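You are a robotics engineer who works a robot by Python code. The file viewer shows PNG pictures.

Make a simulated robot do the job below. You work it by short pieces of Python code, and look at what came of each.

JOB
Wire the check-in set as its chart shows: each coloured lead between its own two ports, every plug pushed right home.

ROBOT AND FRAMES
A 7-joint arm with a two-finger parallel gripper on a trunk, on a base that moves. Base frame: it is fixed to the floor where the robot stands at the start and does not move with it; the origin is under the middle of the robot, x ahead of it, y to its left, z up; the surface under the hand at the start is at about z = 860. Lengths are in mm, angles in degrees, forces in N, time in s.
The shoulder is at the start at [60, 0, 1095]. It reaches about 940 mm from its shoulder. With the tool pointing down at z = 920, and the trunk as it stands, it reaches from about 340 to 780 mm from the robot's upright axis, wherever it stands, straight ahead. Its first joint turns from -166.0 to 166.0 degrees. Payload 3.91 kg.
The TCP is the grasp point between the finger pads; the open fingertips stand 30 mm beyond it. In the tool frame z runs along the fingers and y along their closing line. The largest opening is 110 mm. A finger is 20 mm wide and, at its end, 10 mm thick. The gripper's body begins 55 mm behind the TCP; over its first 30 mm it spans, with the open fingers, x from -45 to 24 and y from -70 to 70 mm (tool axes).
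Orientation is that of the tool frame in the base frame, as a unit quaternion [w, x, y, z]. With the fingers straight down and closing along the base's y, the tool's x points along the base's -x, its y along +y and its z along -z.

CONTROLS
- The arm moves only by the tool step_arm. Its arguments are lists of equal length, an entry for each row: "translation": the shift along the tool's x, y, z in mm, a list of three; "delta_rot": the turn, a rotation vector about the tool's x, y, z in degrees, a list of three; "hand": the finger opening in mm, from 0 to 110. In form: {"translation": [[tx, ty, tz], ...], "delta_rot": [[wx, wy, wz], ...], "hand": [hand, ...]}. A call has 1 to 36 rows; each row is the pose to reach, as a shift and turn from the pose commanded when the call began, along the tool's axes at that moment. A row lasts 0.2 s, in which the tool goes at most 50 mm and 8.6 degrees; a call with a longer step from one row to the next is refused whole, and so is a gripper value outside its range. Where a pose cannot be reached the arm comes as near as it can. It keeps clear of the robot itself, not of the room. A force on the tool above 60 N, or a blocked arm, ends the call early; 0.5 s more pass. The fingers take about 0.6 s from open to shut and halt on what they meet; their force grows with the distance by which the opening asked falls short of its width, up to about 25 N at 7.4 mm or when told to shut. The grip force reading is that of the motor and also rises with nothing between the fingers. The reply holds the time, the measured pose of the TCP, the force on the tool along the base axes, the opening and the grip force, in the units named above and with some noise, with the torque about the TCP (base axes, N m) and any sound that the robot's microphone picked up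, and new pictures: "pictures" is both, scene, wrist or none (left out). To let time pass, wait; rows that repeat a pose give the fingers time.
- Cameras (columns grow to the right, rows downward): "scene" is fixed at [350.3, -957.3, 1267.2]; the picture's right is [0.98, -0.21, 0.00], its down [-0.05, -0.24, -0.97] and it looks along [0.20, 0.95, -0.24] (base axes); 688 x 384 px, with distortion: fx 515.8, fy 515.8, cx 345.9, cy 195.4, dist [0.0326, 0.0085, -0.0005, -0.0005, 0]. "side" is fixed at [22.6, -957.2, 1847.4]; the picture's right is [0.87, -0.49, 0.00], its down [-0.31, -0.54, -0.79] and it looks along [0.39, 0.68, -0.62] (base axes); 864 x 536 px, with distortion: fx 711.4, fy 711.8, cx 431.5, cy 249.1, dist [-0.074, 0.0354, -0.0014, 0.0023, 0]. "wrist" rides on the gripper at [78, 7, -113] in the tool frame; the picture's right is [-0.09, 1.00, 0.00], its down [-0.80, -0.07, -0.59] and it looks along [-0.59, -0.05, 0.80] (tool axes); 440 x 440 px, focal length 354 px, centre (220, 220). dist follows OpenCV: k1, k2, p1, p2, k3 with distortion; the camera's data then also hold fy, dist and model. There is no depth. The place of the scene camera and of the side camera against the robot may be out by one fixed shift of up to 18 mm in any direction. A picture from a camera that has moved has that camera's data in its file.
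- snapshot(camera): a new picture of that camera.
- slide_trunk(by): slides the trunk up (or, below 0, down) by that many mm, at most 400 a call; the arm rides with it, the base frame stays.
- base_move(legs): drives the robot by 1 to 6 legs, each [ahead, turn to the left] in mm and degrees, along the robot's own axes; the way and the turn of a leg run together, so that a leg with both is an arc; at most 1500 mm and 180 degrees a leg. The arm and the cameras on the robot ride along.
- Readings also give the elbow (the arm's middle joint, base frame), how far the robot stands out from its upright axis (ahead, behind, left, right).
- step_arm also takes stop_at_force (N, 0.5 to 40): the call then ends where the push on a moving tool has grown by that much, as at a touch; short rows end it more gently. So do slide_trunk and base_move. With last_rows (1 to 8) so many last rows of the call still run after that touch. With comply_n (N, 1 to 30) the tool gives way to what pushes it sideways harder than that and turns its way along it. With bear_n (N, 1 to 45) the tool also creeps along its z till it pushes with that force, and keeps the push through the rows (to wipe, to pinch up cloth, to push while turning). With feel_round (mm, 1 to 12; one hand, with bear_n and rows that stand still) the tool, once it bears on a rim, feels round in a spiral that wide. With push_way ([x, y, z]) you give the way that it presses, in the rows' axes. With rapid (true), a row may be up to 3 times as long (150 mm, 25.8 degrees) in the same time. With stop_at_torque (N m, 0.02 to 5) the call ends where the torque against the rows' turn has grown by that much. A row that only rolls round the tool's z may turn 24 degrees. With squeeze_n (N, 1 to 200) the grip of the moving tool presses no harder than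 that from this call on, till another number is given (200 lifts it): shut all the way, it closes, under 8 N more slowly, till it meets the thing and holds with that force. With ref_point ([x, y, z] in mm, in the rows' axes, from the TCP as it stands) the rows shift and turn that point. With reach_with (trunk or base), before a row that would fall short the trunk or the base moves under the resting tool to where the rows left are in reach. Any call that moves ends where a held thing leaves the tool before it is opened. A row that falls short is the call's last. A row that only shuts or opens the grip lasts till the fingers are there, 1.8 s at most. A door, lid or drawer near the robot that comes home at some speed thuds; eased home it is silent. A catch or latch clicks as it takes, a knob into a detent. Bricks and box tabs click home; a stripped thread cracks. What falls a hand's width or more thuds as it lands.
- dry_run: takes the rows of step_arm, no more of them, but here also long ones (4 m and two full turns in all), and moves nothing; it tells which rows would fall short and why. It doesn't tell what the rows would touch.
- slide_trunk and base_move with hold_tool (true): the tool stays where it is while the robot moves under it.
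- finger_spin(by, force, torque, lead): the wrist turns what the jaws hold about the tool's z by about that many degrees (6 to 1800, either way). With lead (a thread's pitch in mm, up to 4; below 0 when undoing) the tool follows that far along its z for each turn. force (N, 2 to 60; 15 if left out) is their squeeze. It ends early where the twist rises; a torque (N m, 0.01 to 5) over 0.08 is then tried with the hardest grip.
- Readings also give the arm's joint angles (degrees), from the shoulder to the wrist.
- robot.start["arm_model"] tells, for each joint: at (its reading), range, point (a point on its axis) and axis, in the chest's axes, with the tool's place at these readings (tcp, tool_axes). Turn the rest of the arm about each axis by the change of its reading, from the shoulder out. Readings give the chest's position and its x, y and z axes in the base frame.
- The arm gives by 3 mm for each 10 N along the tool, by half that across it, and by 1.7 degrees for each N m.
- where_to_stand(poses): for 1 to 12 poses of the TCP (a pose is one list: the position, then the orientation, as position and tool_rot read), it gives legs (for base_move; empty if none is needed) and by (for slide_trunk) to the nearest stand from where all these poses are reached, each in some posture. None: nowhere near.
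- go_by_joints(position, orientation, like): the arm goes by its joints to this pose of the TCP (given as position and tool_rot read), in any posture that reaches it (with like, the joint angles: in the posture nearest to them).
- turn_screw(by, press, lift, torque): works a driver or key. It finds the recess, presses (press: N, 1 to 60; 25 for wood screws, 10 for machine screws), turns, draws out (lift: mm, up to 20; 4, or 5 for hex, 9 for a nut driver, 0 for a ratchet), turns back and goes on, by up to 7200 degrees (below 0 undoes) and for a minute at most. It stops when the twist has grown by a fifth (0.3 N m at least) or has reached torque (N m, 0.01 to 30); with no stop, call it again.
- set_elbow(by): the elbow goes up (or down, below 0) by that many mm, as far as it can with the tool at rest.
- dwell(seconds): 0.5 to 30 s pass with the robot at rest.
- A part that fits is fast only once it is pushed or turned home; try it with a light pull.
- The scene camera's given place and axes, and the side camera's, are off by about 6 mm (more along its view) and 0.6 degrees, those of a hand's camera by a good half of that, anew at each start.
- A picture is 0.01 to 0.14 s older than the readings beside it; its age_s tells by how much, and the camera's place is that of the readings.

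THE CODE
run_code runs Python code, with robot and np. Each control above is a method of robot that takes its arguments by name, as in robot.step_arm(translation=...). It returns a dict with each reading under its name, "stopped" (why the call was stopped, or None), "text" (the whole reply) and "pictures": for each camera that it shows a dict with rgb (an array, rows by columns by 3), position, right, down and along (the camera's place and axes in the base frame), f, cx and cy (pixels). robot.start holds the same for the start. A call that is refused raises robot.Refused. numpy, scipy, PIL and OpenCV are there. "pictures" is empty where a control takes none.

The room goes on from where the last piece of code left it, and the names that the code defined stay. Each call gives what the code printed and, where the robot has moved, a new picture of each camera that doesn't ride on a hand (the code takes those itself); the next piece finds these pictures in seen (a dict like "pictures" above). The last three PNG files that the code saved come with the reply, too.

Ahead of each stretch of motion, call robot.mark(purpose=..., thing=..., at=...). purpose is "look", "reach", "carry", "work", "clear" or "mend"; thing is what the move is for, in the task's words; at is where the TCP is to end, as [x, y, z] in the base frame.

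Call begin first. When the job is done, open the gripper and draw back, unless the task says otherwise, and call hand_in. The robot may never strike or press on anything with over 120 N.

Request:
begin()

```text
The code runs in /workdir/runs/start0.
time: 0.0
position: [505.1, -20.4, 1234.6]
tool_rot: [0.0, 0.0, 1.0, 0.0]
ft_force: [0.0, 0.0, -0.5]
torque: [0.01, 0.0, 0.01]
grip_width: 109.9
grip_force: 0.1
joint angles: [7.6, 8.5, 5.8, 91.9, -0.9, 79.6, -1.7]
elbow: [156.0, -10.4, 1465.4]
trunk travel left (down, up): [-540.0, 70.0]
robot x, y, heading: [1.2, 0.6, -0.1]
stands out: [549.0, 250.0, 258.0, 258.0]
chest position: [-0.2, 1.1, 1095.2]
chest axes: [[1.0, 0.0, 0.0], [0.0, 1.0, -0.0001], [0.0, 0.0001, 1.0]]
at 0 s; pictures: scene, side
```

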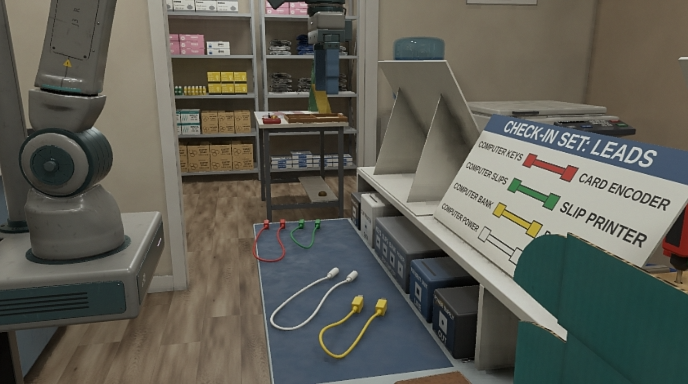

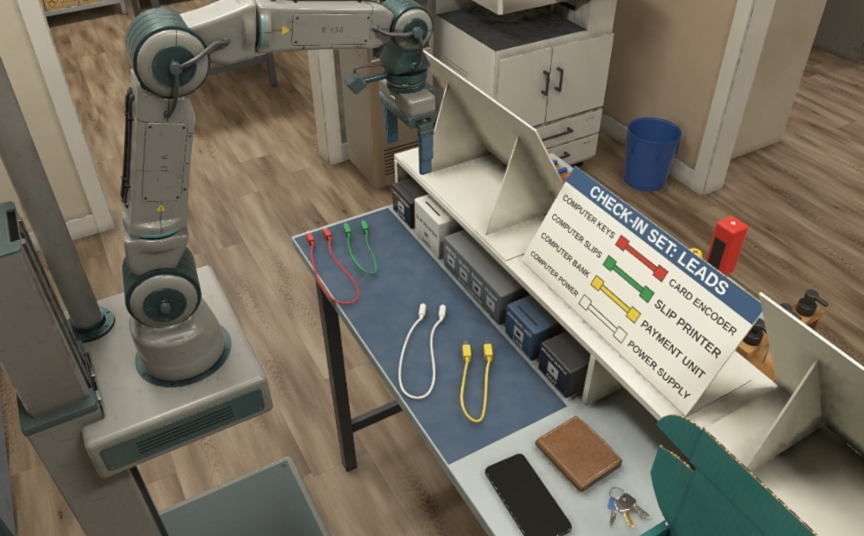

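```python
import cv2, json
from PIL import Image
print({k:v for k,v in robot.start.items() if k not in('pictures','text')})
P={}
for c in ['scene','side','wrist']:
    r=robot.snapshot(camera=c); P[c]=r['pictures'][c]
    print(c,{k:v for k,v in P[c].items() if k!='rgb'})
def save(a,name,s=1,box=None):
    if box: a=a[box[1]:box[3],box[0]:box[2]]
    a=cv2.resize(np.ascontiguousarray(a),None,fx=s,fy=s,interpolation=cv2.INTER_CUBIC)
    Image.fromarray(a).save(name)
save(P['wrist']['rgb'],'w.png',2)
save(P['side']['rgb'],'s.png',4,(280,150,630,450))
save(P['scene']['rgb'],'c.png',5,(240,170,520,384))
```

```text
{'stopped': None, 'time': 0.0, 'position': [505.1, -20.4, 1234.6], 'tool_rot': [0.0, 0.0, 1.0, 0.0], 'ft_force': [0.0, 0.0, -0.5], 'torque': [0.01, 0.0, 0.01], 'grip_width': 109.9, 'grip_force': 0.1, 'joint angles': [7.6, 8.5, 5.8, 91.9, -0.9, 79.6, -1.7], 'elbow': [156.0, -10.4, 1465.4], 'trunk travel left (down, up)': [-540.0, 70.0], 'robot x, y, heading': [1.2, 0.6, -0.1], 'stands out': [549.0, 250.0, 258.0, 258.0], 'chest position': [-0.2, 1.1, 1095.2], 'chest axes': [[1.0, 0.0, 0.0], [0.0, 1.0, -0.0001], [0.0, 0.0001, 1.0]], 'arm_model': {'at': [7.61, 8.52, 5.77, 91.92, -0.86, 79.6, -1.74], 'range': [[-164.0, 164.0], [-84.0, 118.0], [-147.0, 147.0], [2.0, 147.0], [-164.0, 164.0], [-115.0, 115.0], [-172.0, 172.0]], 'point': [[60.0, -0.1, -159.9], [60.0, -0.1, 0.1], [76.7, -2.3, 112.8], [153.1, -8.7, 370.3], [270.0, -12.8, 387.3], [504.0, -20.0, 344.3], [504.0, -20.0, 274.3]], 'axis': [[0.0, 0.0001, -1.0], [0.1325, 0.9912, 0.0001], [0.1468, -0.0197, 0.989], [0.0332, 0.9993, 0.015], [0.9831, -0.03, -0.1804], [0.0305, 0.9995, 0.0002], [0.0001, 0.0002, -1.0]], 'slides': [False, False, False, False, False, False, False], 'tcp': [504.0, -19.9, 139.3], 'tool_axes':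 [[-1.0, 0.0001, -0.0001], [0.0001, 1.0, 0.0002], [0.0001, 0.0002, -1.0]]}}
scene {'position': array([ 350.3, -957.3, 1267.2]), 'right': array([ 0.9786, -0.206 ,  0.    ]), 'down': array([-0.0502, -0.2386, -0.9698]), 'along': array([ 0.1998,  0.949 , -0.2438]), 'f': 515.8, 'cx': 345.9, 'cy': 195.4, 'fy': 515.8, 'dist': array([ 0.0326,  0.0085, -0.0005, -0.0005,  0.    ]), 'model': 'radial', 'age_s': 0.067}
side {'position': array([  22.6, -957.2, 1847.4]), 'right': array([ 0.8698, -0.4935,  0.    ]), 'down': array([-0.3053, -0.5382, -0.7856]), 'along': array([ 0.3877,  0.6833, -0.6188]), 'f': 711.4, 'cx': 431.5, 'cy': 249.1, 'fy': 711.8, 'dist': array([-0.074 ,  0.0354, -0.0014,  0.0023,  0.    ]), 'model': 'radial', 'age_s': 0.055}
wrist {'position': array([ 425.4,  -12.5, 1347.4]), 'right': array([8.820e-02, 9.961e-01, 3.000e-04]), 'down': array([ 0.8011, -0.0711,  0.5943]), 'along': array([ 0.592 , -0.0521, -0.8042]), 'f': 354.1, 'cx': 220.0, 'cy': 220.0, 'age_s': 0.041}
at 0 s; pictures: w.png, s.png, c.png
```

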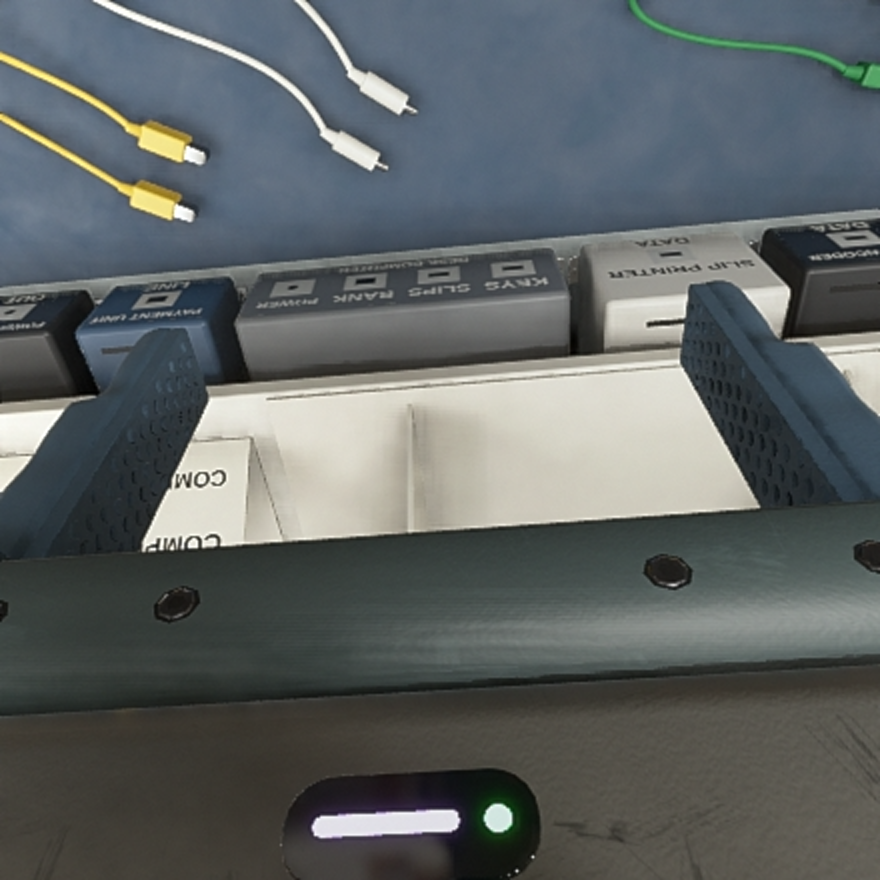

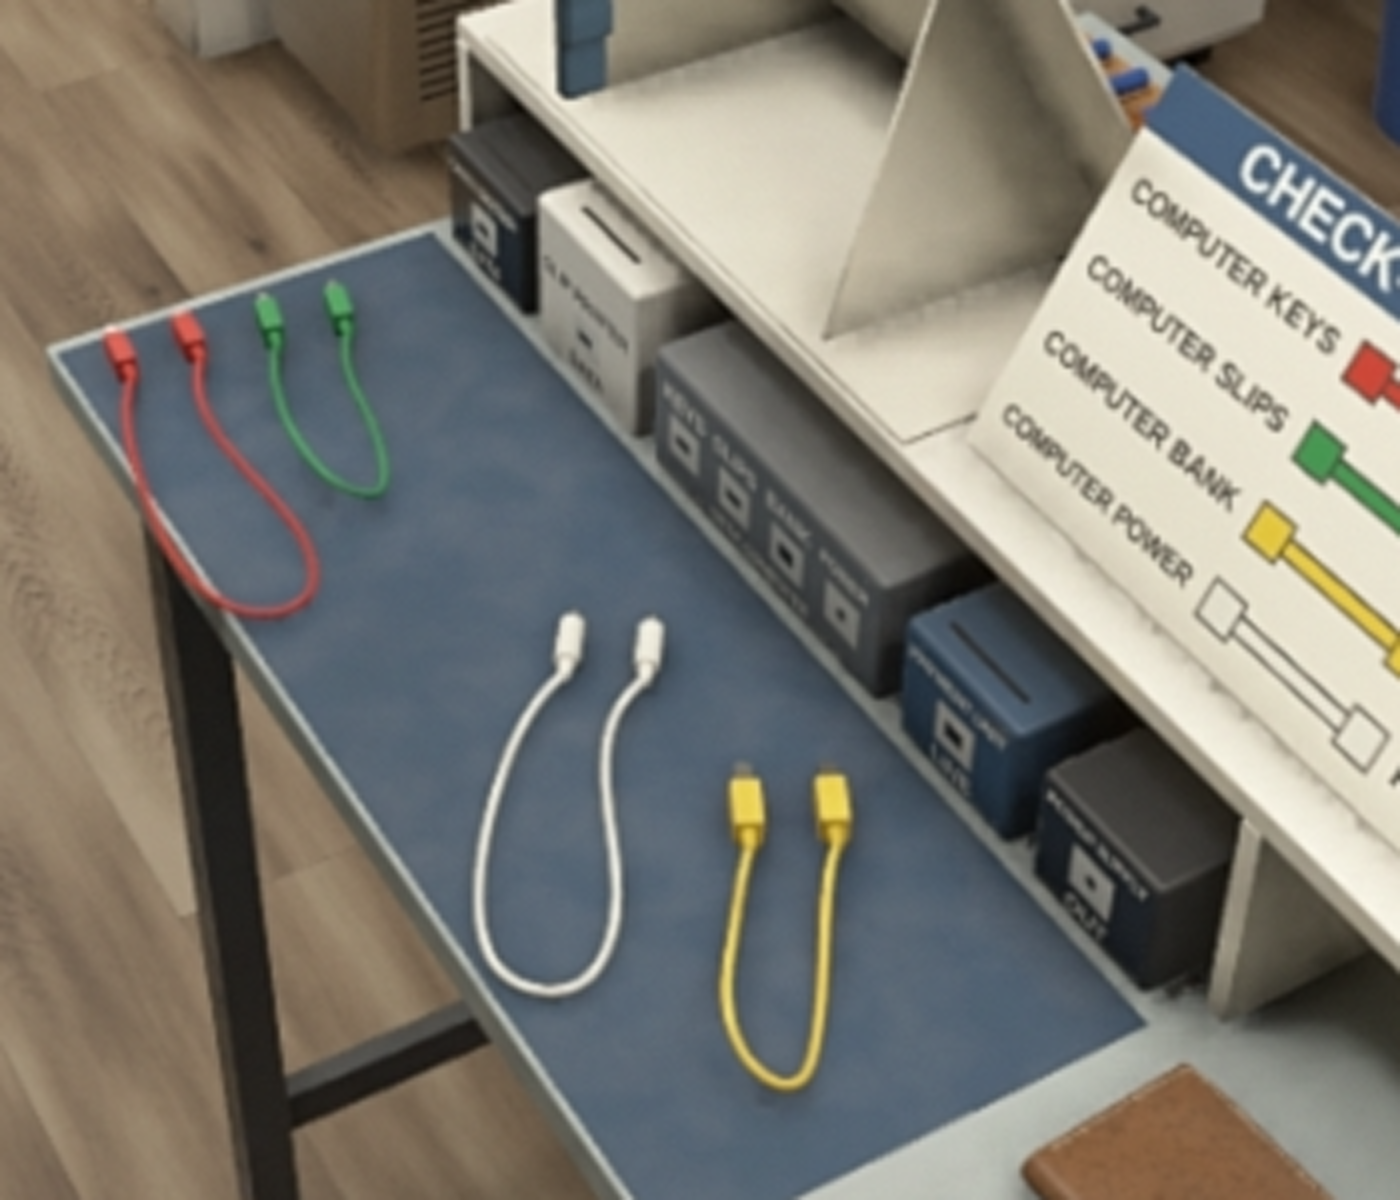

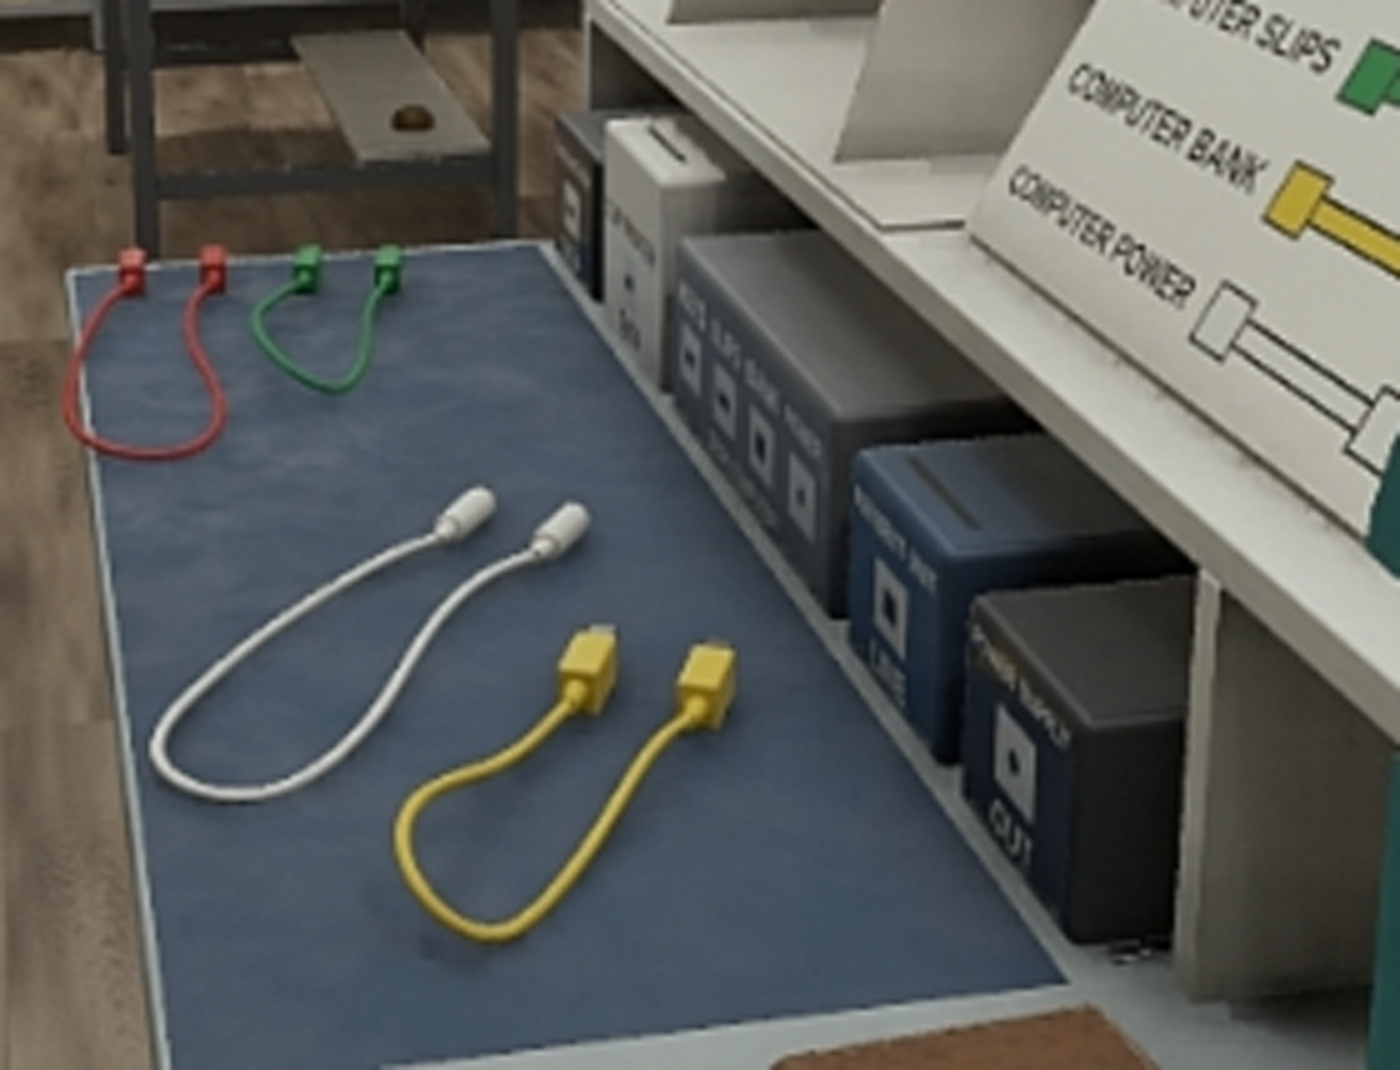

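```python
from scipy.spatial.transform import Rotation as Rot
def snap(c,n=1):
    acc=None
    for i in range(n):
        r=robot.snapshot(camera=c); p=r['pictures'][c]
        acc=p['rgb'].astype(float) if acc is None else acc+p['rgb']
    p=dict(p); p['rgb']=np.clip(acc/n+.5,0,255).astype(np.uint8); p['r']={k:v for k,v in r.items() if k not in('pictures','text')}
    return p
def KM(p): return np.array([[p['f'],0,p['cx']],[0,p.get('fy',p['f']),p['cy']],[0,0,1.]])
def RM(p): return np.array([p['right'],p['down'],p['along']],float)
def ray(p,u,v):
    d=p.get('dist',None)
    n=cv2.undistortPoints(np.array([[[u,v]]],float),KM(p),np.array(d) if d is not None else None)[0,0]
    w=RM(p).T@np.array([n[0],n[1],1]); return np.array(p['position'],float),w/np.linalg.norm(w)
def proj(p,X):
    X=np.atleast_2d(np.array(X,float)); c=(X-p['position'])@RM(p).T
    d=p.get('dist',None)
    return cv2.projectPoints(c,np.zeros(3),np.zeros(3),KM(p),np.array(d) if d is not None else np.zeros(5))[0][:,0]
def onz(p,u,v,z):
    o,d=ray(p,u,v); return o+d*(z-o[2])/d[2]
def onx(p,u,v,x):
    o,d=ray(p,u,v); return o+d*(x-o[0])/d[0]
def tri(obs):
    A=np.zeros((3,3));b=np.zeros(3);rs=[ray(*o) for o in obs]
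    for o,d in rs:
        M=np.eye(3)-np.outer(d,d);A+=M;b+=M@o
    X=np.linalg.solve(A,b)
    return X,[round(float(np.linalg.norm(np.cross(X-o,d))),1) for o,d in rs]
def crop(p,name,box,s,grid=10,gain=1.0,marks=None,flip=False):
    a=p['rgb'][box[1]:box[3],box[0]:box[2]]
    a=np.clip(a.astype(float)*gain,0,255).astype(np.uint8)
    a=cv2.resize(np.ascontiguousarray(a),None,fx=s,fy=s,interpolation=cv2.INTER_CUBIC)
    if marks is not None:
        for m in marks:
            cv2.drawMarker(a,(int(round((m[0]-box[0]+.5)*s-.5)),int(round((m[1]-box[1]+.5)*s-.5))),(255,0,255),cv2.MARKER_CROSS,9,1)
    if grid:
        for u in range(-(-box[0]//grid)*grid,box[2],grid):
            x=int((u-box[0]+.5)*s); cv2.line(a,(x,0),(x,8),(255,255,0),1); cv2.putText(a,str(u),(x-12,20),0,.38,(255,255,0),1)
            for v in range(-(-box[1]//grid)*grid,box[3],grid):
                y=int((v-box[1]+.5)*s); cv2.circle(a,(x,y),1,(0,255,255),-1)
        for v in range(-(-box[1]//grid)*grid,box[3],grid):
            y=int((v-box[1]+.5)*s); cv2.line(a,(0,y),(8,y),(255,255,0),1); cv2.putText(a,str(v),(10,y+4),0,.38,(255,255,0),1)
    Image.fromarray(a).save(name)
np.set_printoptions(precision=2,suppress=True)
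S0=snap('side',8);C0=snap('scene',8);W0=snap('wrist',8)
print(S0['r'])
crop(W0,'w.png',(0,0,440,200),4,20)
crop(S0,'s.png',(380,270,600,440),6,10)
crop(S0,'s2.png',(285,165,485,325),7,10)
```

```text
{'stopped': None, 'taken': ''}
at 0 s; pictures: w.png, s.png, s2.png
```

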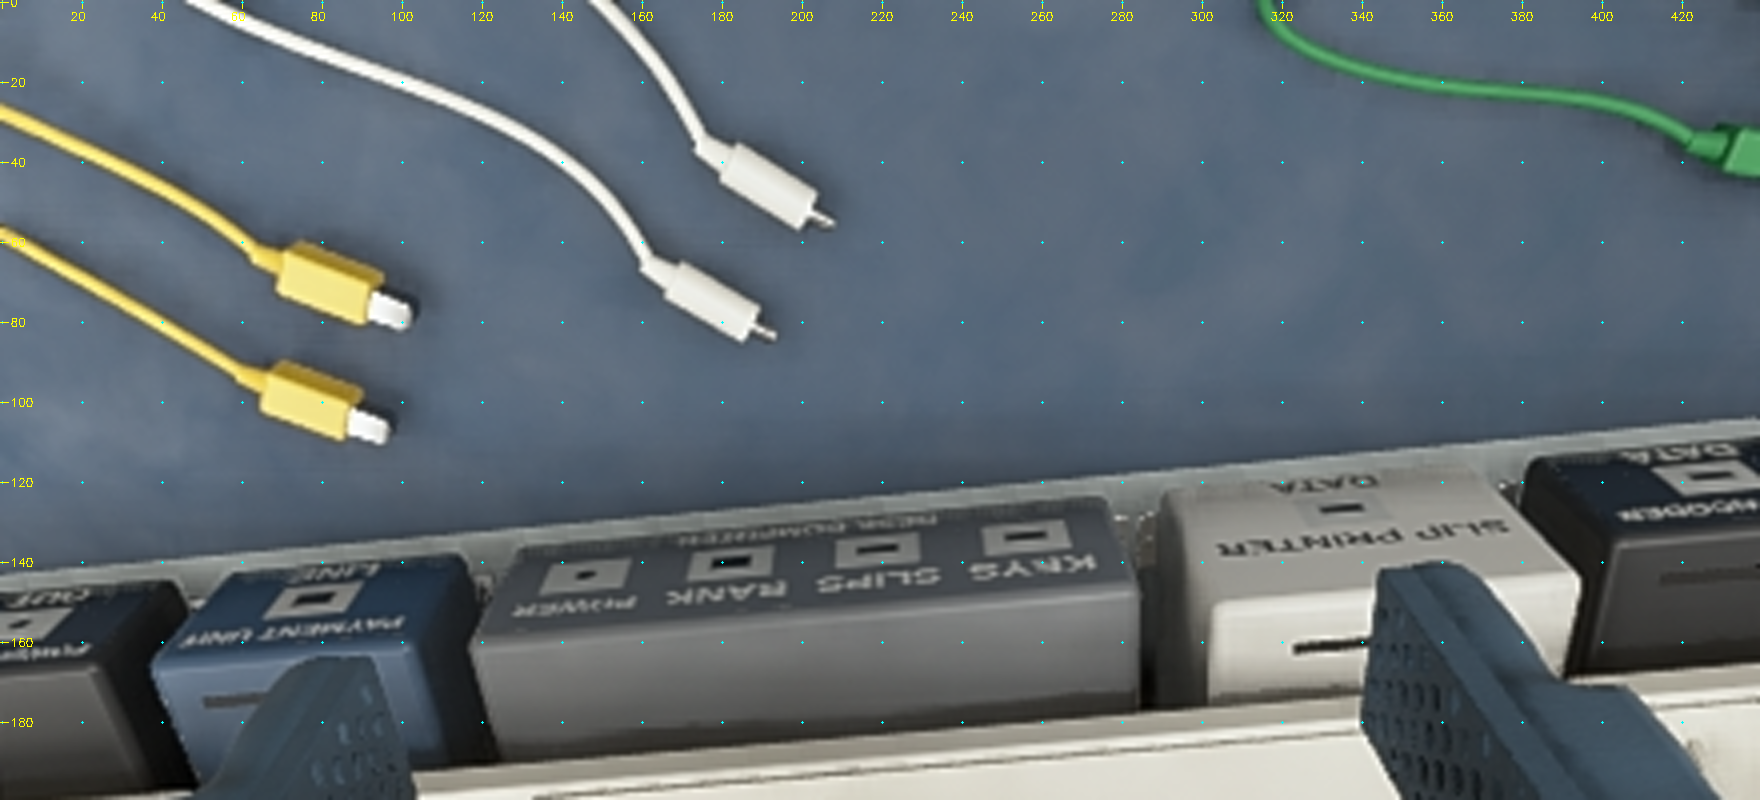

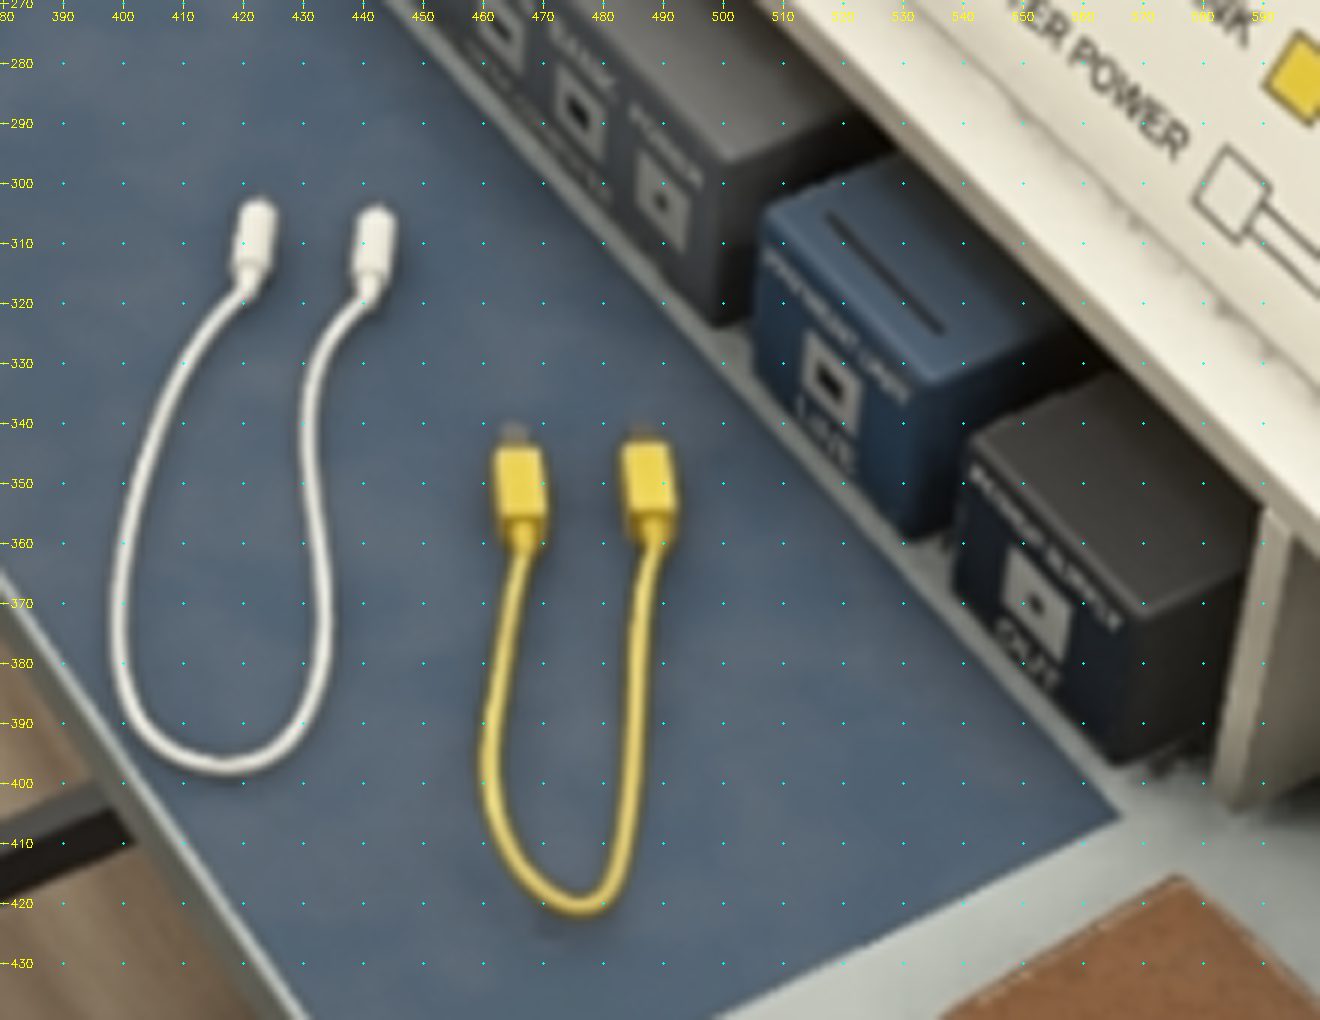

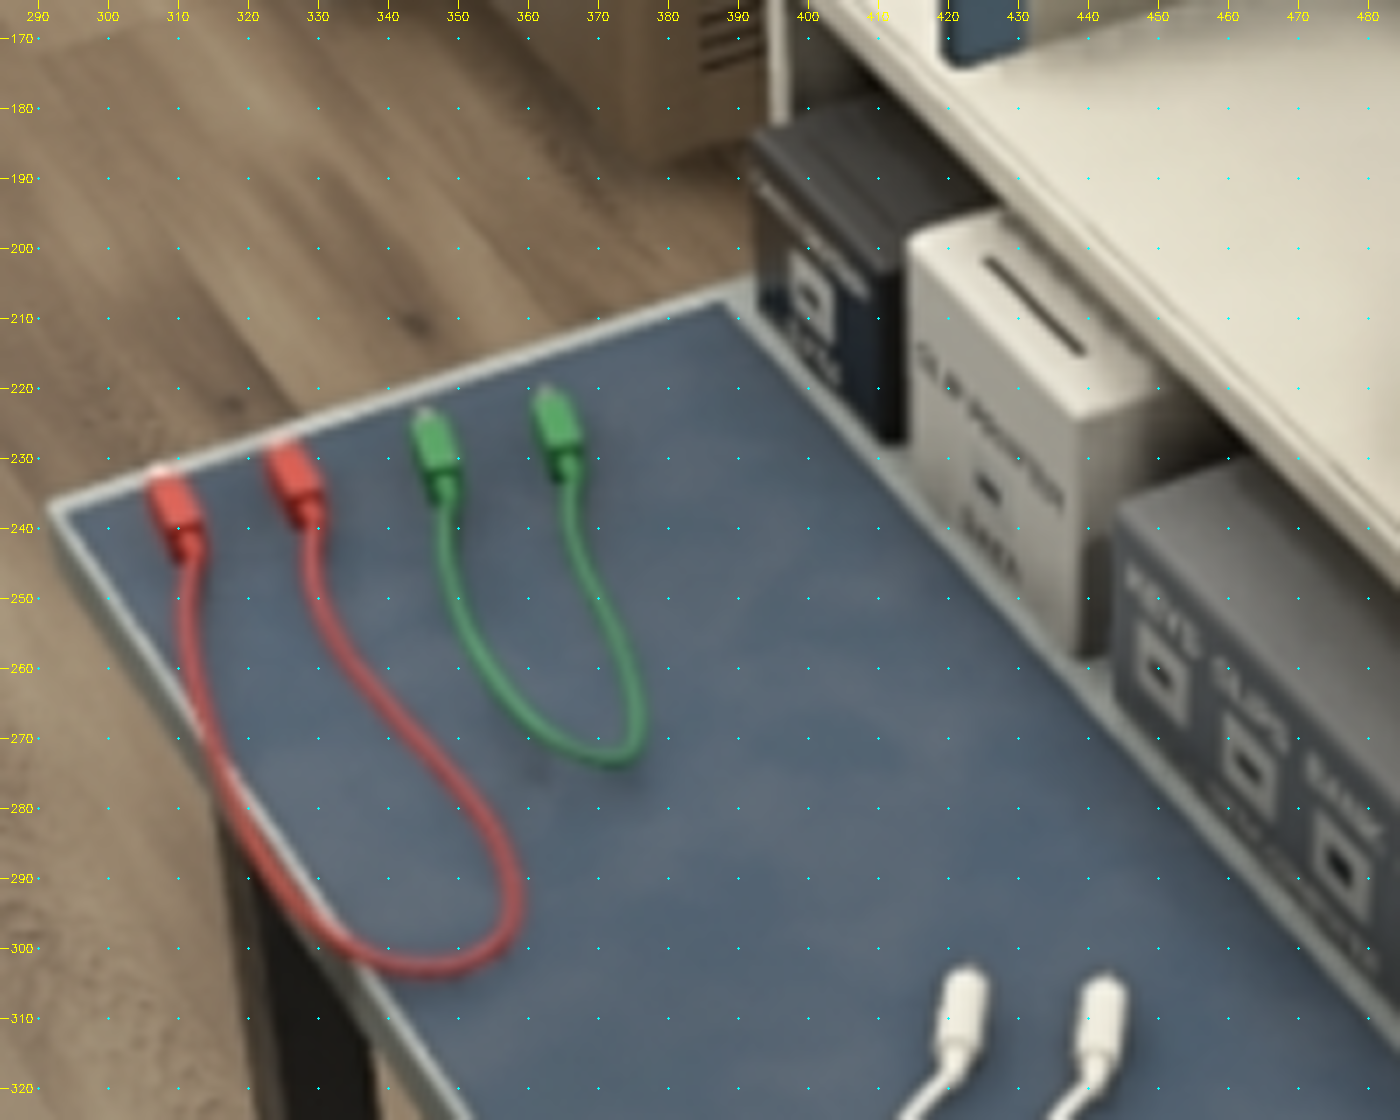

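```python
crop(C0,'c.png',(245,190,495,370),6,10)
def cs(x,y): return (240+(x+.5)/5-.5,170+(y+.5)/5-.5)
obs={
'ENC':[(S0,400.4,207.2),(W0,428,118.2),(C0,*cs(571,211))],
'PRN':[(S0,425.7,234.3),(W0,335,126.5),(C0,*cs(629,281))],
'KEYS':[(S0,450.6,260.7),(W0,256.2,133.4),(C0,*cs(689,360))],
'SLIPS':[(S0,463,274.2),(W0,219,136.5),(C0,*cs(724,402))],
'BANK':[(S0,476.2,288.2),(W0,182.4,139.8),(C0,*cs(761,446))],
'POWER':[(S0,489.7,303),(W0,145.8,143),(C0,*cs(801,495))],
'LINE':[(S0,517.8,333),(W0,78.2,149),(C0,*cs(890,605))],
'OUT':[(S0,552.2,370.1),(W0,4.6,155.3),(C0,*cs(1015,765))],
'matFL':[(S0,388,207.5),(C0,*cs(538,247))],
'matFR':[(S0,566.3,405.3),(C0,*cs(1070,981))],
'matNL':[(S0,294,237.8),(C0,*cs(75,275))],
'w1':[(S0,421.8,309),(W0,191.5,46),(C0,*cs(468,511))],
'w2':[(S0,441.8,310),(W0,177.6,75),(C0,*cs(562,530))],
'y1top':[(S0,466,349.5),(W0,80.5,72),(C0,*cs(588,649))],
'y2top':[(S0,487.5,349),(W0,76,101.5),(C0,*cs(707,665))],
'r1':[(S0,309.5,236),(C0,*cs(132,258))],
'r2':[(S0,326.5,231.5),(C0,*cs(212,254))],
'g1':[(S0,346.5,227.5),(C0,*cs(308,255))],
'g2':[(S0,364,225),(C0,*cs(389,254))],
'shelfL':[(S0,394.5,154.3),(C0,358.3,168.5)],
'chartBL':[(S0,522,259.5),(C0,*cs(967,237))],
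}
for k,o in obs.items():
    print(k,*tri(o), '| side+scene',*tri([x for x in o if x[0] is not W0]), '| side z860',onz(*o[0],860))
```

```text
ENC [615.3  232.61 918.91] [3.4, 7.5, 5.3] | side+scene [621.96 241.97 915.71] [1.0, 1.0] | side z860 [656.6 313.1 860. ]
PRN [616.37 117.73 917.75] [2.9, 7.4, 5.0] | side+scene [621.94 123.14 916.03] [1.0, 1.0] | side z860 [656.79 187.62 860.  ]
KEYS [618.14  17.6  914.34] [3.7, 7.4, 3.9] | side+scene [622.7   20.02 914.04] [0.0, 0.0] | side z860 [657.43  76.59 860.  ]
SLIPS [618.83 -30.85 913.16] [3.5, 7.6, 4.3] | side+scene [623.61 -28.24 912.73] [0.3, 0.3] | side z860 [657.1   24.02 860.  ]
BANK [619.44 -79.46 912.68] [3.4, 7.7, 4.3] | side+scene [623.75 -78.09 913.  ] [0.4, 0.4] | side z860 [657.39 -28.38 860.  ]
POWER [ 619.53 -128.5   912.34] [3.1, 7.4, 4.3] | side+scene [ 623.62 -127.44  912.82] [0.6, 0.6] | side z860 [656.87 -80.76 860.  ]
LINE [ 620.52 -221.38  910.94] [3.3, 7.4, 4.1] | side+scene [ 624.01 -221.45  912.24] [0.4, 0.4] | side z860 [ 657.12 -180.47  860.  ]
OUT [ 621.48 -325.61  908.5 ] [3.5, 7.1, 3.6] | side+scene [ 625.37 -324.78  909.01] [0.0, 0.0] | side z860 [ 656.81 -291.76  860.  ]
matFL [618.15 300.98 880.17] [0.6, 0.6] | side+scene [618.15 300.98 880.17] [0.6, 0.6] | side z860 [629.86 326.85 860.  ]
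matFR [ 620.19 -378.92  873.75] [0.4, 0.4] | side+scene [ 620.19 -378.92  873.75] [0.4, 0.4] | side z860 [ 628.13 -370.85  860.  ]
matNL [380.45 299.6  880.46] [1.0, 1.0] | side+scene [380.45 299.6  880.46] [1.0, 1.0] | side z860 [386.97 325.44 860.  ]
w1 [511.59 -54.03 886.62] [1.9, 5.7, 4.1] | side+scene [515.72 -50.4  884.41] [0.8, 0.8] | side z860 [527.27 -27.84 860.  ]
w2 [543.69 -75.9  885.5 ] [3.1, 6.4, 3.8] | side+scene [548.57 -71.46 882.94] [0.0, 0.0] | side z860 [561.07 -50.4  860.  ]
y1top [ 526.9  -193.39  892.09] [1.9, 5.3, 3.4] | side+scene [ 529.37 -193.98  892.86] [0.8, 0.8] | side z860 [ 545.86 -168.07  860.  ]
y2top [ 562.32 -211.38  891.09] [2.1, 5.8, 3.7] | side+scene [ 564.97 -211.93  892.09] [0.9, 0.9] | side z860 [ 582.18 -187.23  860.  ]
r1 [407.13 267.3  897.13] [1.3, 1.3] | side+scene [407.13 267.3  897.13] [1.3, 1.3] | side z860 [420.71 314.16 860.  ]
r2 [445.87 262.3  898.34] [1.1, 1.1] | side+scene [445.87 262.3  898.34] [1.1, 1.1] | side z860 [461.71 310.75 860.  ]
g1 [492.15 256.29 896.58] [1.4, 1.4] | side+scene [492.15 256.29 896.58] [1.4, 1.4] | side z860 [508.63 302.02 860.  ]
g2 [530.1  243.4  898.33] [1.8, 1.8] | side+scene [530.1  243.4  898.33] [1.8, 1.8] | side z860 [548.5  290.71 860.  ]
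shelfL [ 649.84  317.79 1008.74] [1.9, 1.9] | side+scene [ 649.84  317.79 1008.74] [1.9, 1.9] | side z860 [758.4  542.56 860.  ]
chartBL [ 676.53 -145.48 1012.09] [0.5, 0.5] | side+scene [ 676.53 -145.48 1012.09] [0.5, 0.5] | side z860 [796.35   2.49 860.  ]
at 0 s; pictures: c.png
```

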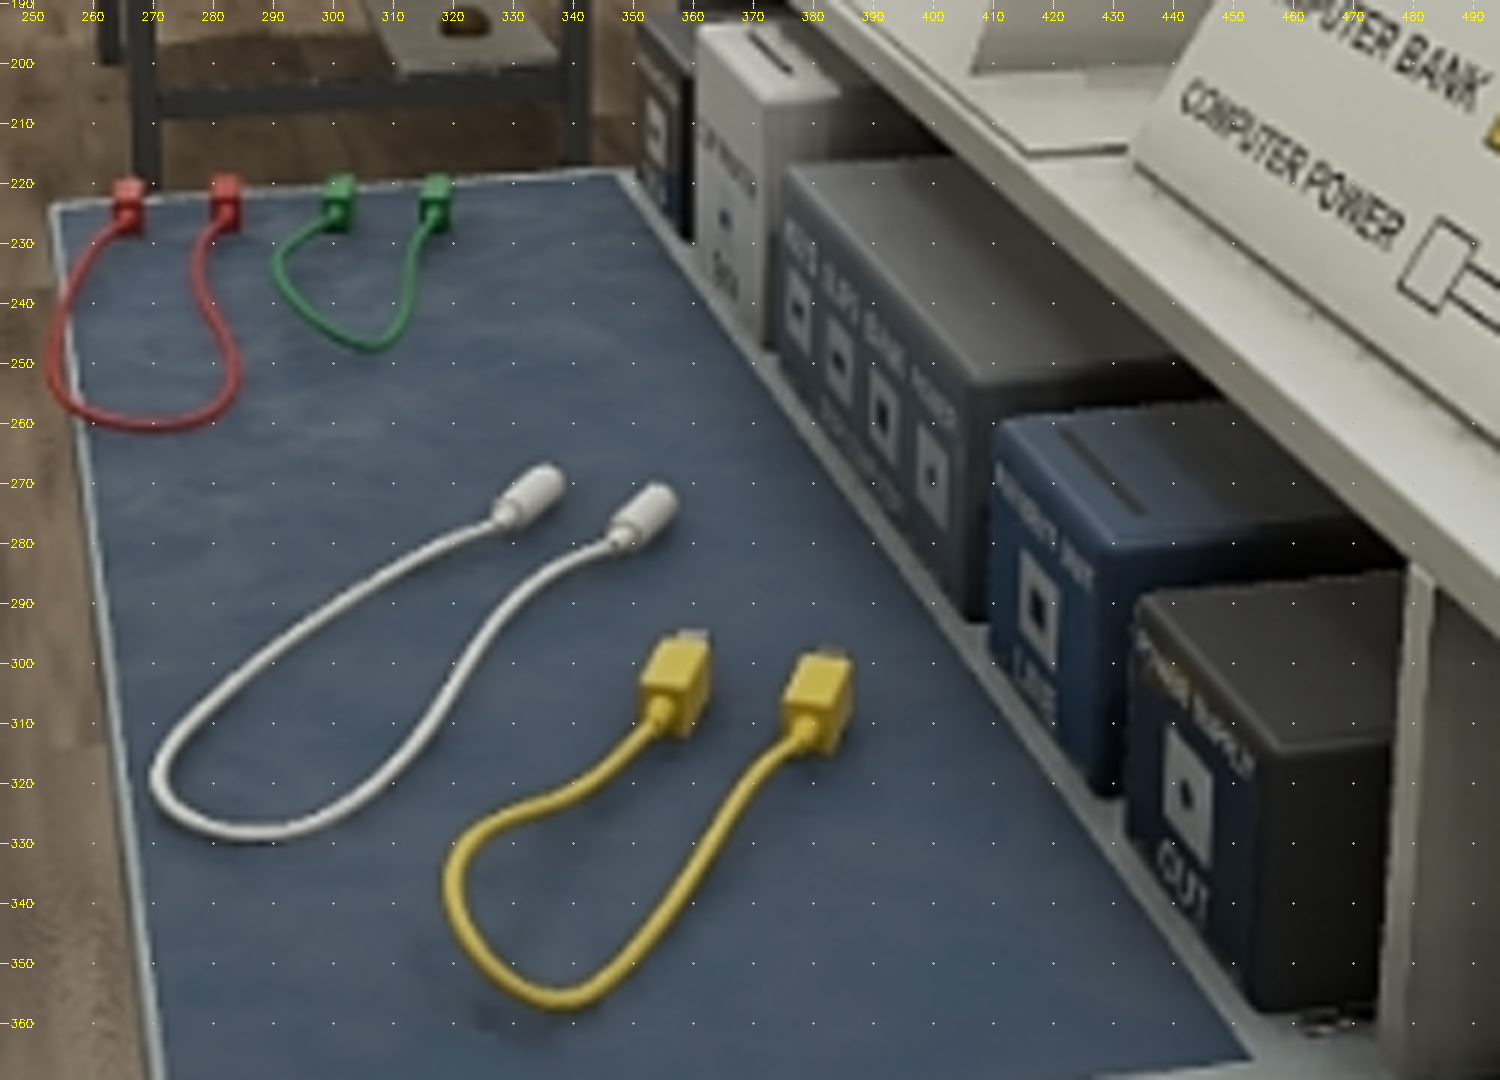

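```python
tcp=np.array([505.1,-20.4,1234.6])
pts=[tcp+[dx,dy,-30] for dx in(-10,10) for dy in(-65,-55,55,65)]
crop(S0,'s.png',(335,40,465,190),7,10,gain=1.5,marks=proj(S0,pts))
crop(C0,'c.png',(285,0,375,110),9,10,gain=1.8,marks=proj(C0,pts))
crop(W0,'w.png',(0,120,440,300),4,20,gain=1.5,marks=proj(W0,pts))
print(proj(S0,pts),proj(C0,pts),proj(W0,pts))
```

```text
[[419.88 183.5 ]
 [416.98 180.65]
 [387.25 151.36]
 [384.73 148.88]
 [430.4  180.26]
 [427.46 177.44]
 [397.28 148.52]
 [394.71 146.07]] [[323.43 103.79]
 [322.46 103.37]
 [313.06  99.35]
 [312.3   99.02]
 [335.08 103.62]
 [333.99 103.21]
 [323.41  99.22]
 [322.56  98.9 ]] [[ 72.71 167.19]
 [ 94.36 165.44]
 [342.19 145.38]
 [365.64 143.48]
 [ 86.5  203.87]
 [106.7  202.35]
 [337.23 185.  ]
 [358.98 183.37]]
at 0 s; pictures: s.png, c.png, w.png
```

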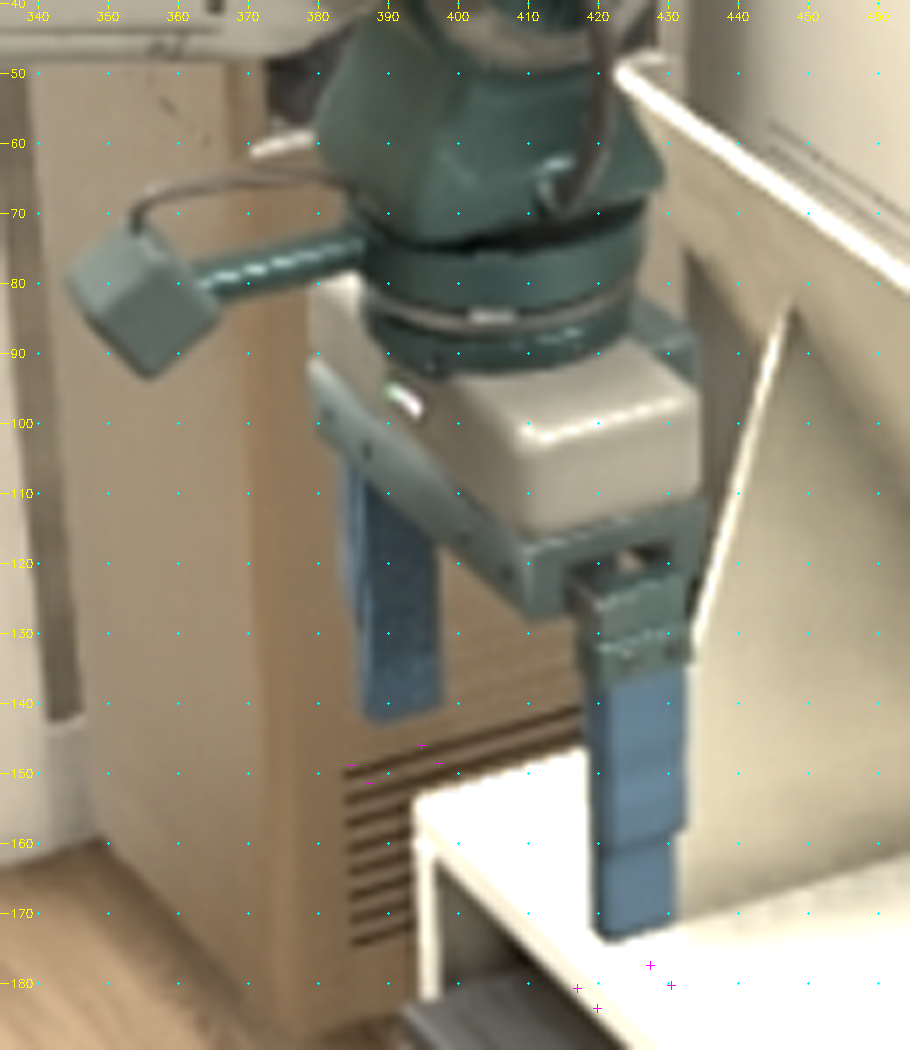

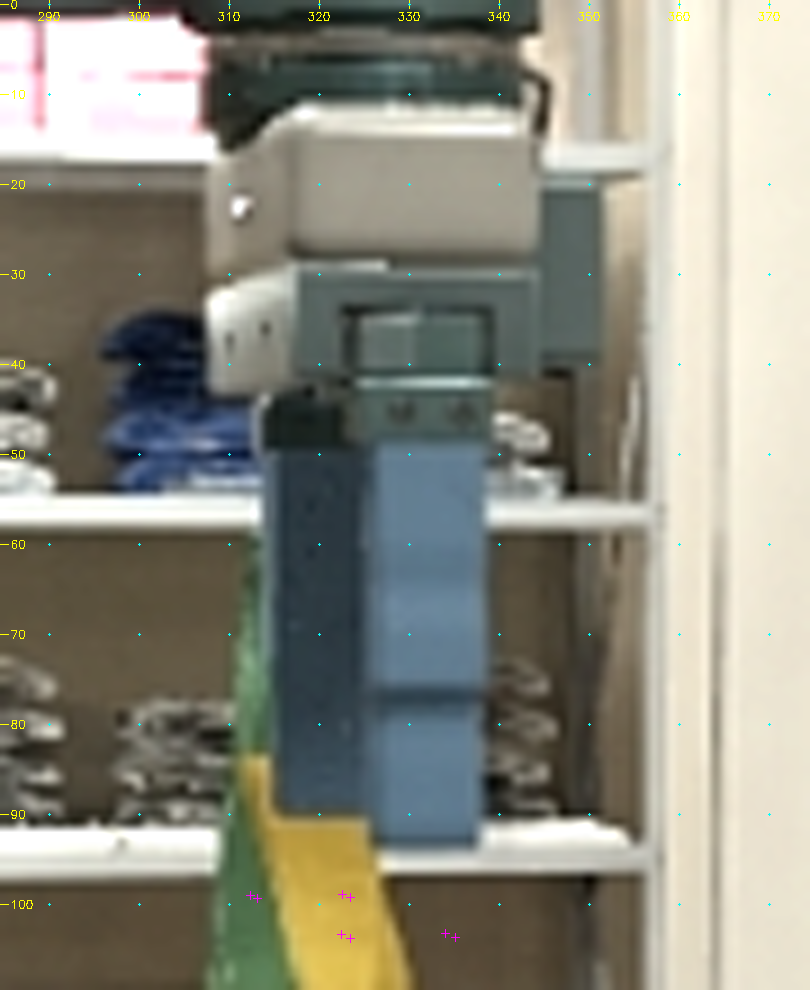

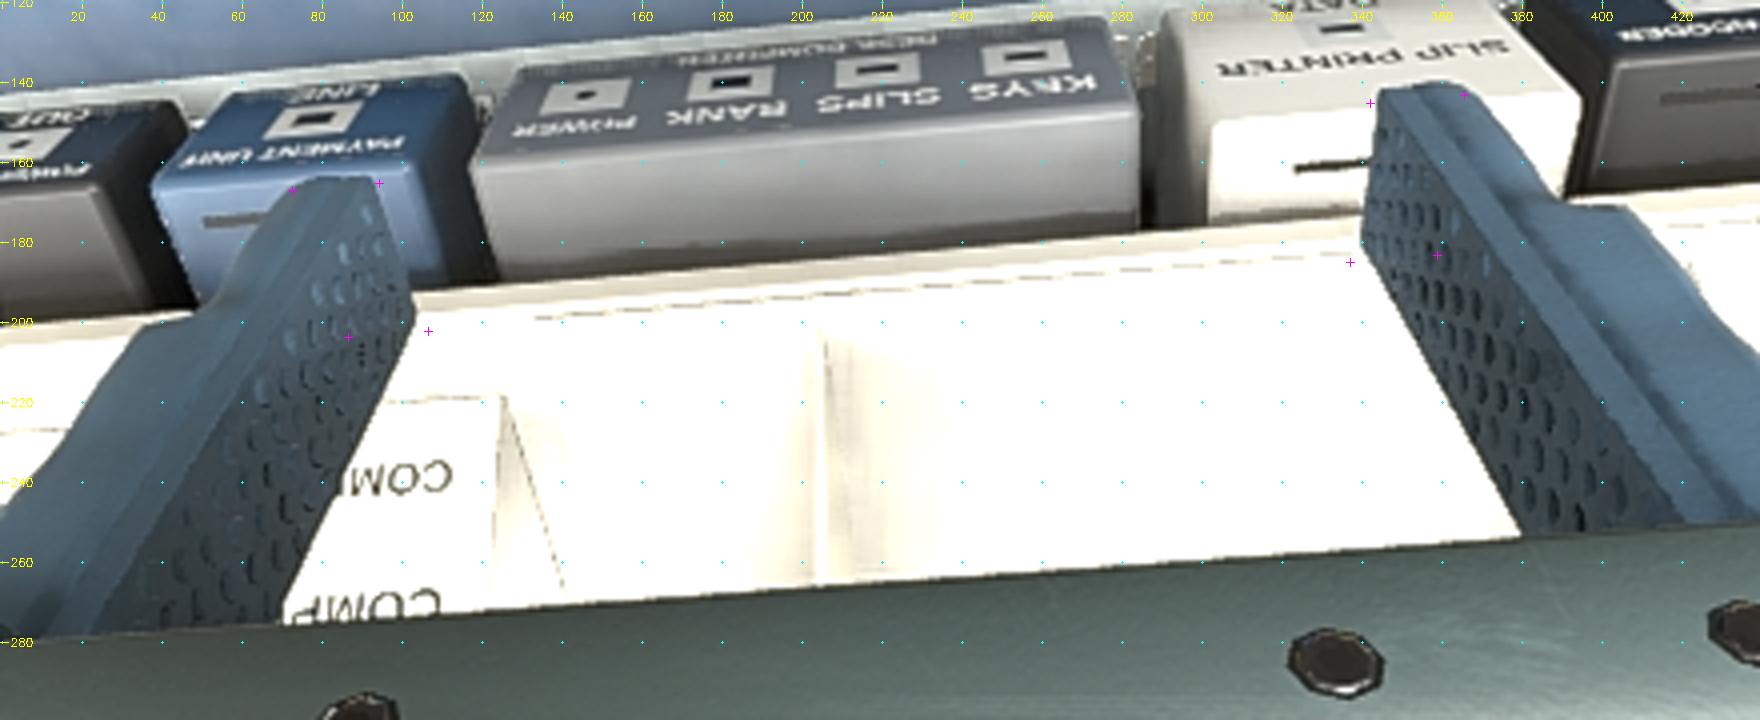

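```python
from scipy.optimize import least_squares
def adj(p,dp,dr):
    q=dict(p);R=Rot.from_rotvec(np.radians(dr)).as_matrix()
    q['position']=np.array(p['position'])+dp
    for k in('right','down','along'): q[k]=R@np.array(p[k])
    return q
names=['ENC','PRN','KEYS','SLIPS','BANK','POWER','LINE','OUT','matFL','matFR','matNL','w1','w2','y1top','y2top']
X0=np.array([tri(obs[k])[0] for k in names])
fobs=[('S',pts[0],(421.5,174.2)),('S',pts[4],(431.7,171.5)),('S',pts[2],(388.5,143.5)),('S',pts[6],(398,141)),
      ('C',pts[0],(326.3,94)),('C',pts[4],(337.8,93.8)),('C',pts[2],(315.7,90.5)),('C',pts[6],(326,90.4)),
      ('W',pts[1],(92.5,163)),('W',pts[2],(344,141.5)),('W',pts[5],(104,198.5)),('W',pts[6],(339.5,181))]
def cams(x): return {'S':adj(S0,x[0:3]+x[3:6],x[6:9]),'C':adj(C0,x[0:3]+x[9:12],x[12:15]),'W':adj(W0,x[15:18],x[18:21])}
def res(x):
    c=cams(x);X=x[21:].reshape(-1,3);r=[x[0:3]/10,x[3:6]/4,x[6:9]/.4,x[9:12]/4,x[12:15]/.4,x[15:18]/2,x[18:21]/.22]
    for k,Xi in zip(names,X):
        for p,u,v in obs[k]:
            cc=c['S' if p is S0 else 'C' if p is C0 else 'W']
            r.append((proj(cc,Xi)[0]-[u,v])/(.4 if k.isupper() else .8))
    for cc,Xi,uv in fobs: r.append((proj(c[cc],Xi)[0]-uv)/(2 if cc=='W' else .8))
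    r.append((X[8:11,2]-X[8:11,2].mean())/.3); r.append((X[2:6,2]-X[2:6,2].mean())/.2)
    return np.concatenate(r)
sol=least_squares(res,np.r_[np.zeros(21),X0.ravel()]);xb=sol.x
print(sol.cost,xb[:21].reshape(-1,3))
for k,Xi in zip(names,xb[21:].reshape(-1,3)): print(k,Xi)
def fixS(p): return adj(p,xb[0:3]+xb[3:6],xb[6:9])
def fixC(p): return adj(p,xb[0:3]+xb[9:12],xb[12:15])
S=fixS(S0);C=fixC(C0);W=cams(xb)['W']
for k in ['r1','r2','g1','g2','shelfL','chartBL']:
    print(k,*tri([(S,*obs[k][0][1:]),(C,*obs[k][1][1:])]))
print('chartTL',*tri([(S,576,166),(C,493,114)]))
print('prn top',*tri([(S,439,224),(C,372,206.5)]),'pc top',*tri([(S,501,296.5),(C,407,253)]),'ps top',*tri([(S,570,371.5),(C,457.5,315)]))
for k,a,b in [('w1',(175,37),(207.5,55.3)),('w2',(161.5,66),(193,83.5))]:
    A=onz(W,*a,869);B=onz(W,*b,869);print(k,A,B,np.linalg.norm(B-A),np.degrees(np.arctan2(*(B-A)[1::-1])))
print([onz(W,*a,869) for a in[(182,40.5),(201.7,52),(184.2,35.5),(179.5,45)]])
print([onz(W,*a,880) for a in[(68.7,73),(90,80.5),(92,71.5),(70.5,64),(102,78.5)]])
```

```text
7.127144085165332 [[ -4.15  -3.85 -10.27]
 [ -0.46  -1.78  -0.18]
 [ -0.07   0.04   0.05]
 [ -0.2    1.16  -1.46]
 [ -0.28  -0.12   0.07]
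 [  2.17  -0.22  -0.88]
 [  0.09  -0.    -0.08]]
ENC [618.55 242.75 897.55]
PRN [618.55 122.96 898.5 ]
KEYS [619.42  19.38 896.86]
SLIPS [619.49 -30.63 896.83]
BANK [619.79 -80.33 896.85]
POWER [ 619.69 -130.37  896.89]
LINE [ 619.97 -224.82  897.06]
OUT [ 620.36 -330.33  895.8 ]
matFL [615.28 303.74 860.65]
matFR [ 615.42 -384.36  860.64]
matNL [376.1  302.44 860.64]
w1 [510.94 -54.45 869.01]
w2 [543.27 -76.94 868.54]
y1top [ 525.98 -196.87  877.11]
y2top [ 561.61 -214.95  876.58]
r1 [402.93 269.52 877.81] [0.5, 0.5]
r2 [441.87 264.28 879.2 ] [0.3, 0.3]
g1 [488.36 258.   877.64] [0.6, 0.6]
g2 [526.46 244.79 879.62] [1.0, 1.0]
shelfL [646.59 319.71 990.65] [0.8, 0.8]
chartBL [ 672.32 -148.76  997.19] [1.1, 1.1]
chartTL [ 769.6  -151.7  1173.38] [1.4, 1.4]
prn top [620.    69.73 958.98] [0.7, 0.7] pc top [ 621.06 -163.03  939.13] [0.1, 0.1] ps top [ 624.96 -368.3   926.48] [0.3, 0.3]
w1 [499.14 -73.08 869.  ] [523.12 -36.09 869.  ] 44.083573241188304 57.05770196929118
w2 [530.35 -95.59 869.  ] [555.26 -58.69 869.  ] 44.522509451507844 55.973919967320796
[array([503.71, -65.21, 869.  ]), array([518.7 , -42.84, 869.  ]), array([498.53, -61.72, 869.  ]), array([508.39, -69.04, 869.  ])]
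[array([ 525.66, -210.97,  880.  ]), array([ 536.89, -187.19,  880.  ]), array([ 526.54, -181.38,  880.  ]), array([ 515.57, -205.14,  880.  ]), array([ 535.88, -171.35,  880.  ])]
at 0 s; pictures: none, as the robot has not moved
```

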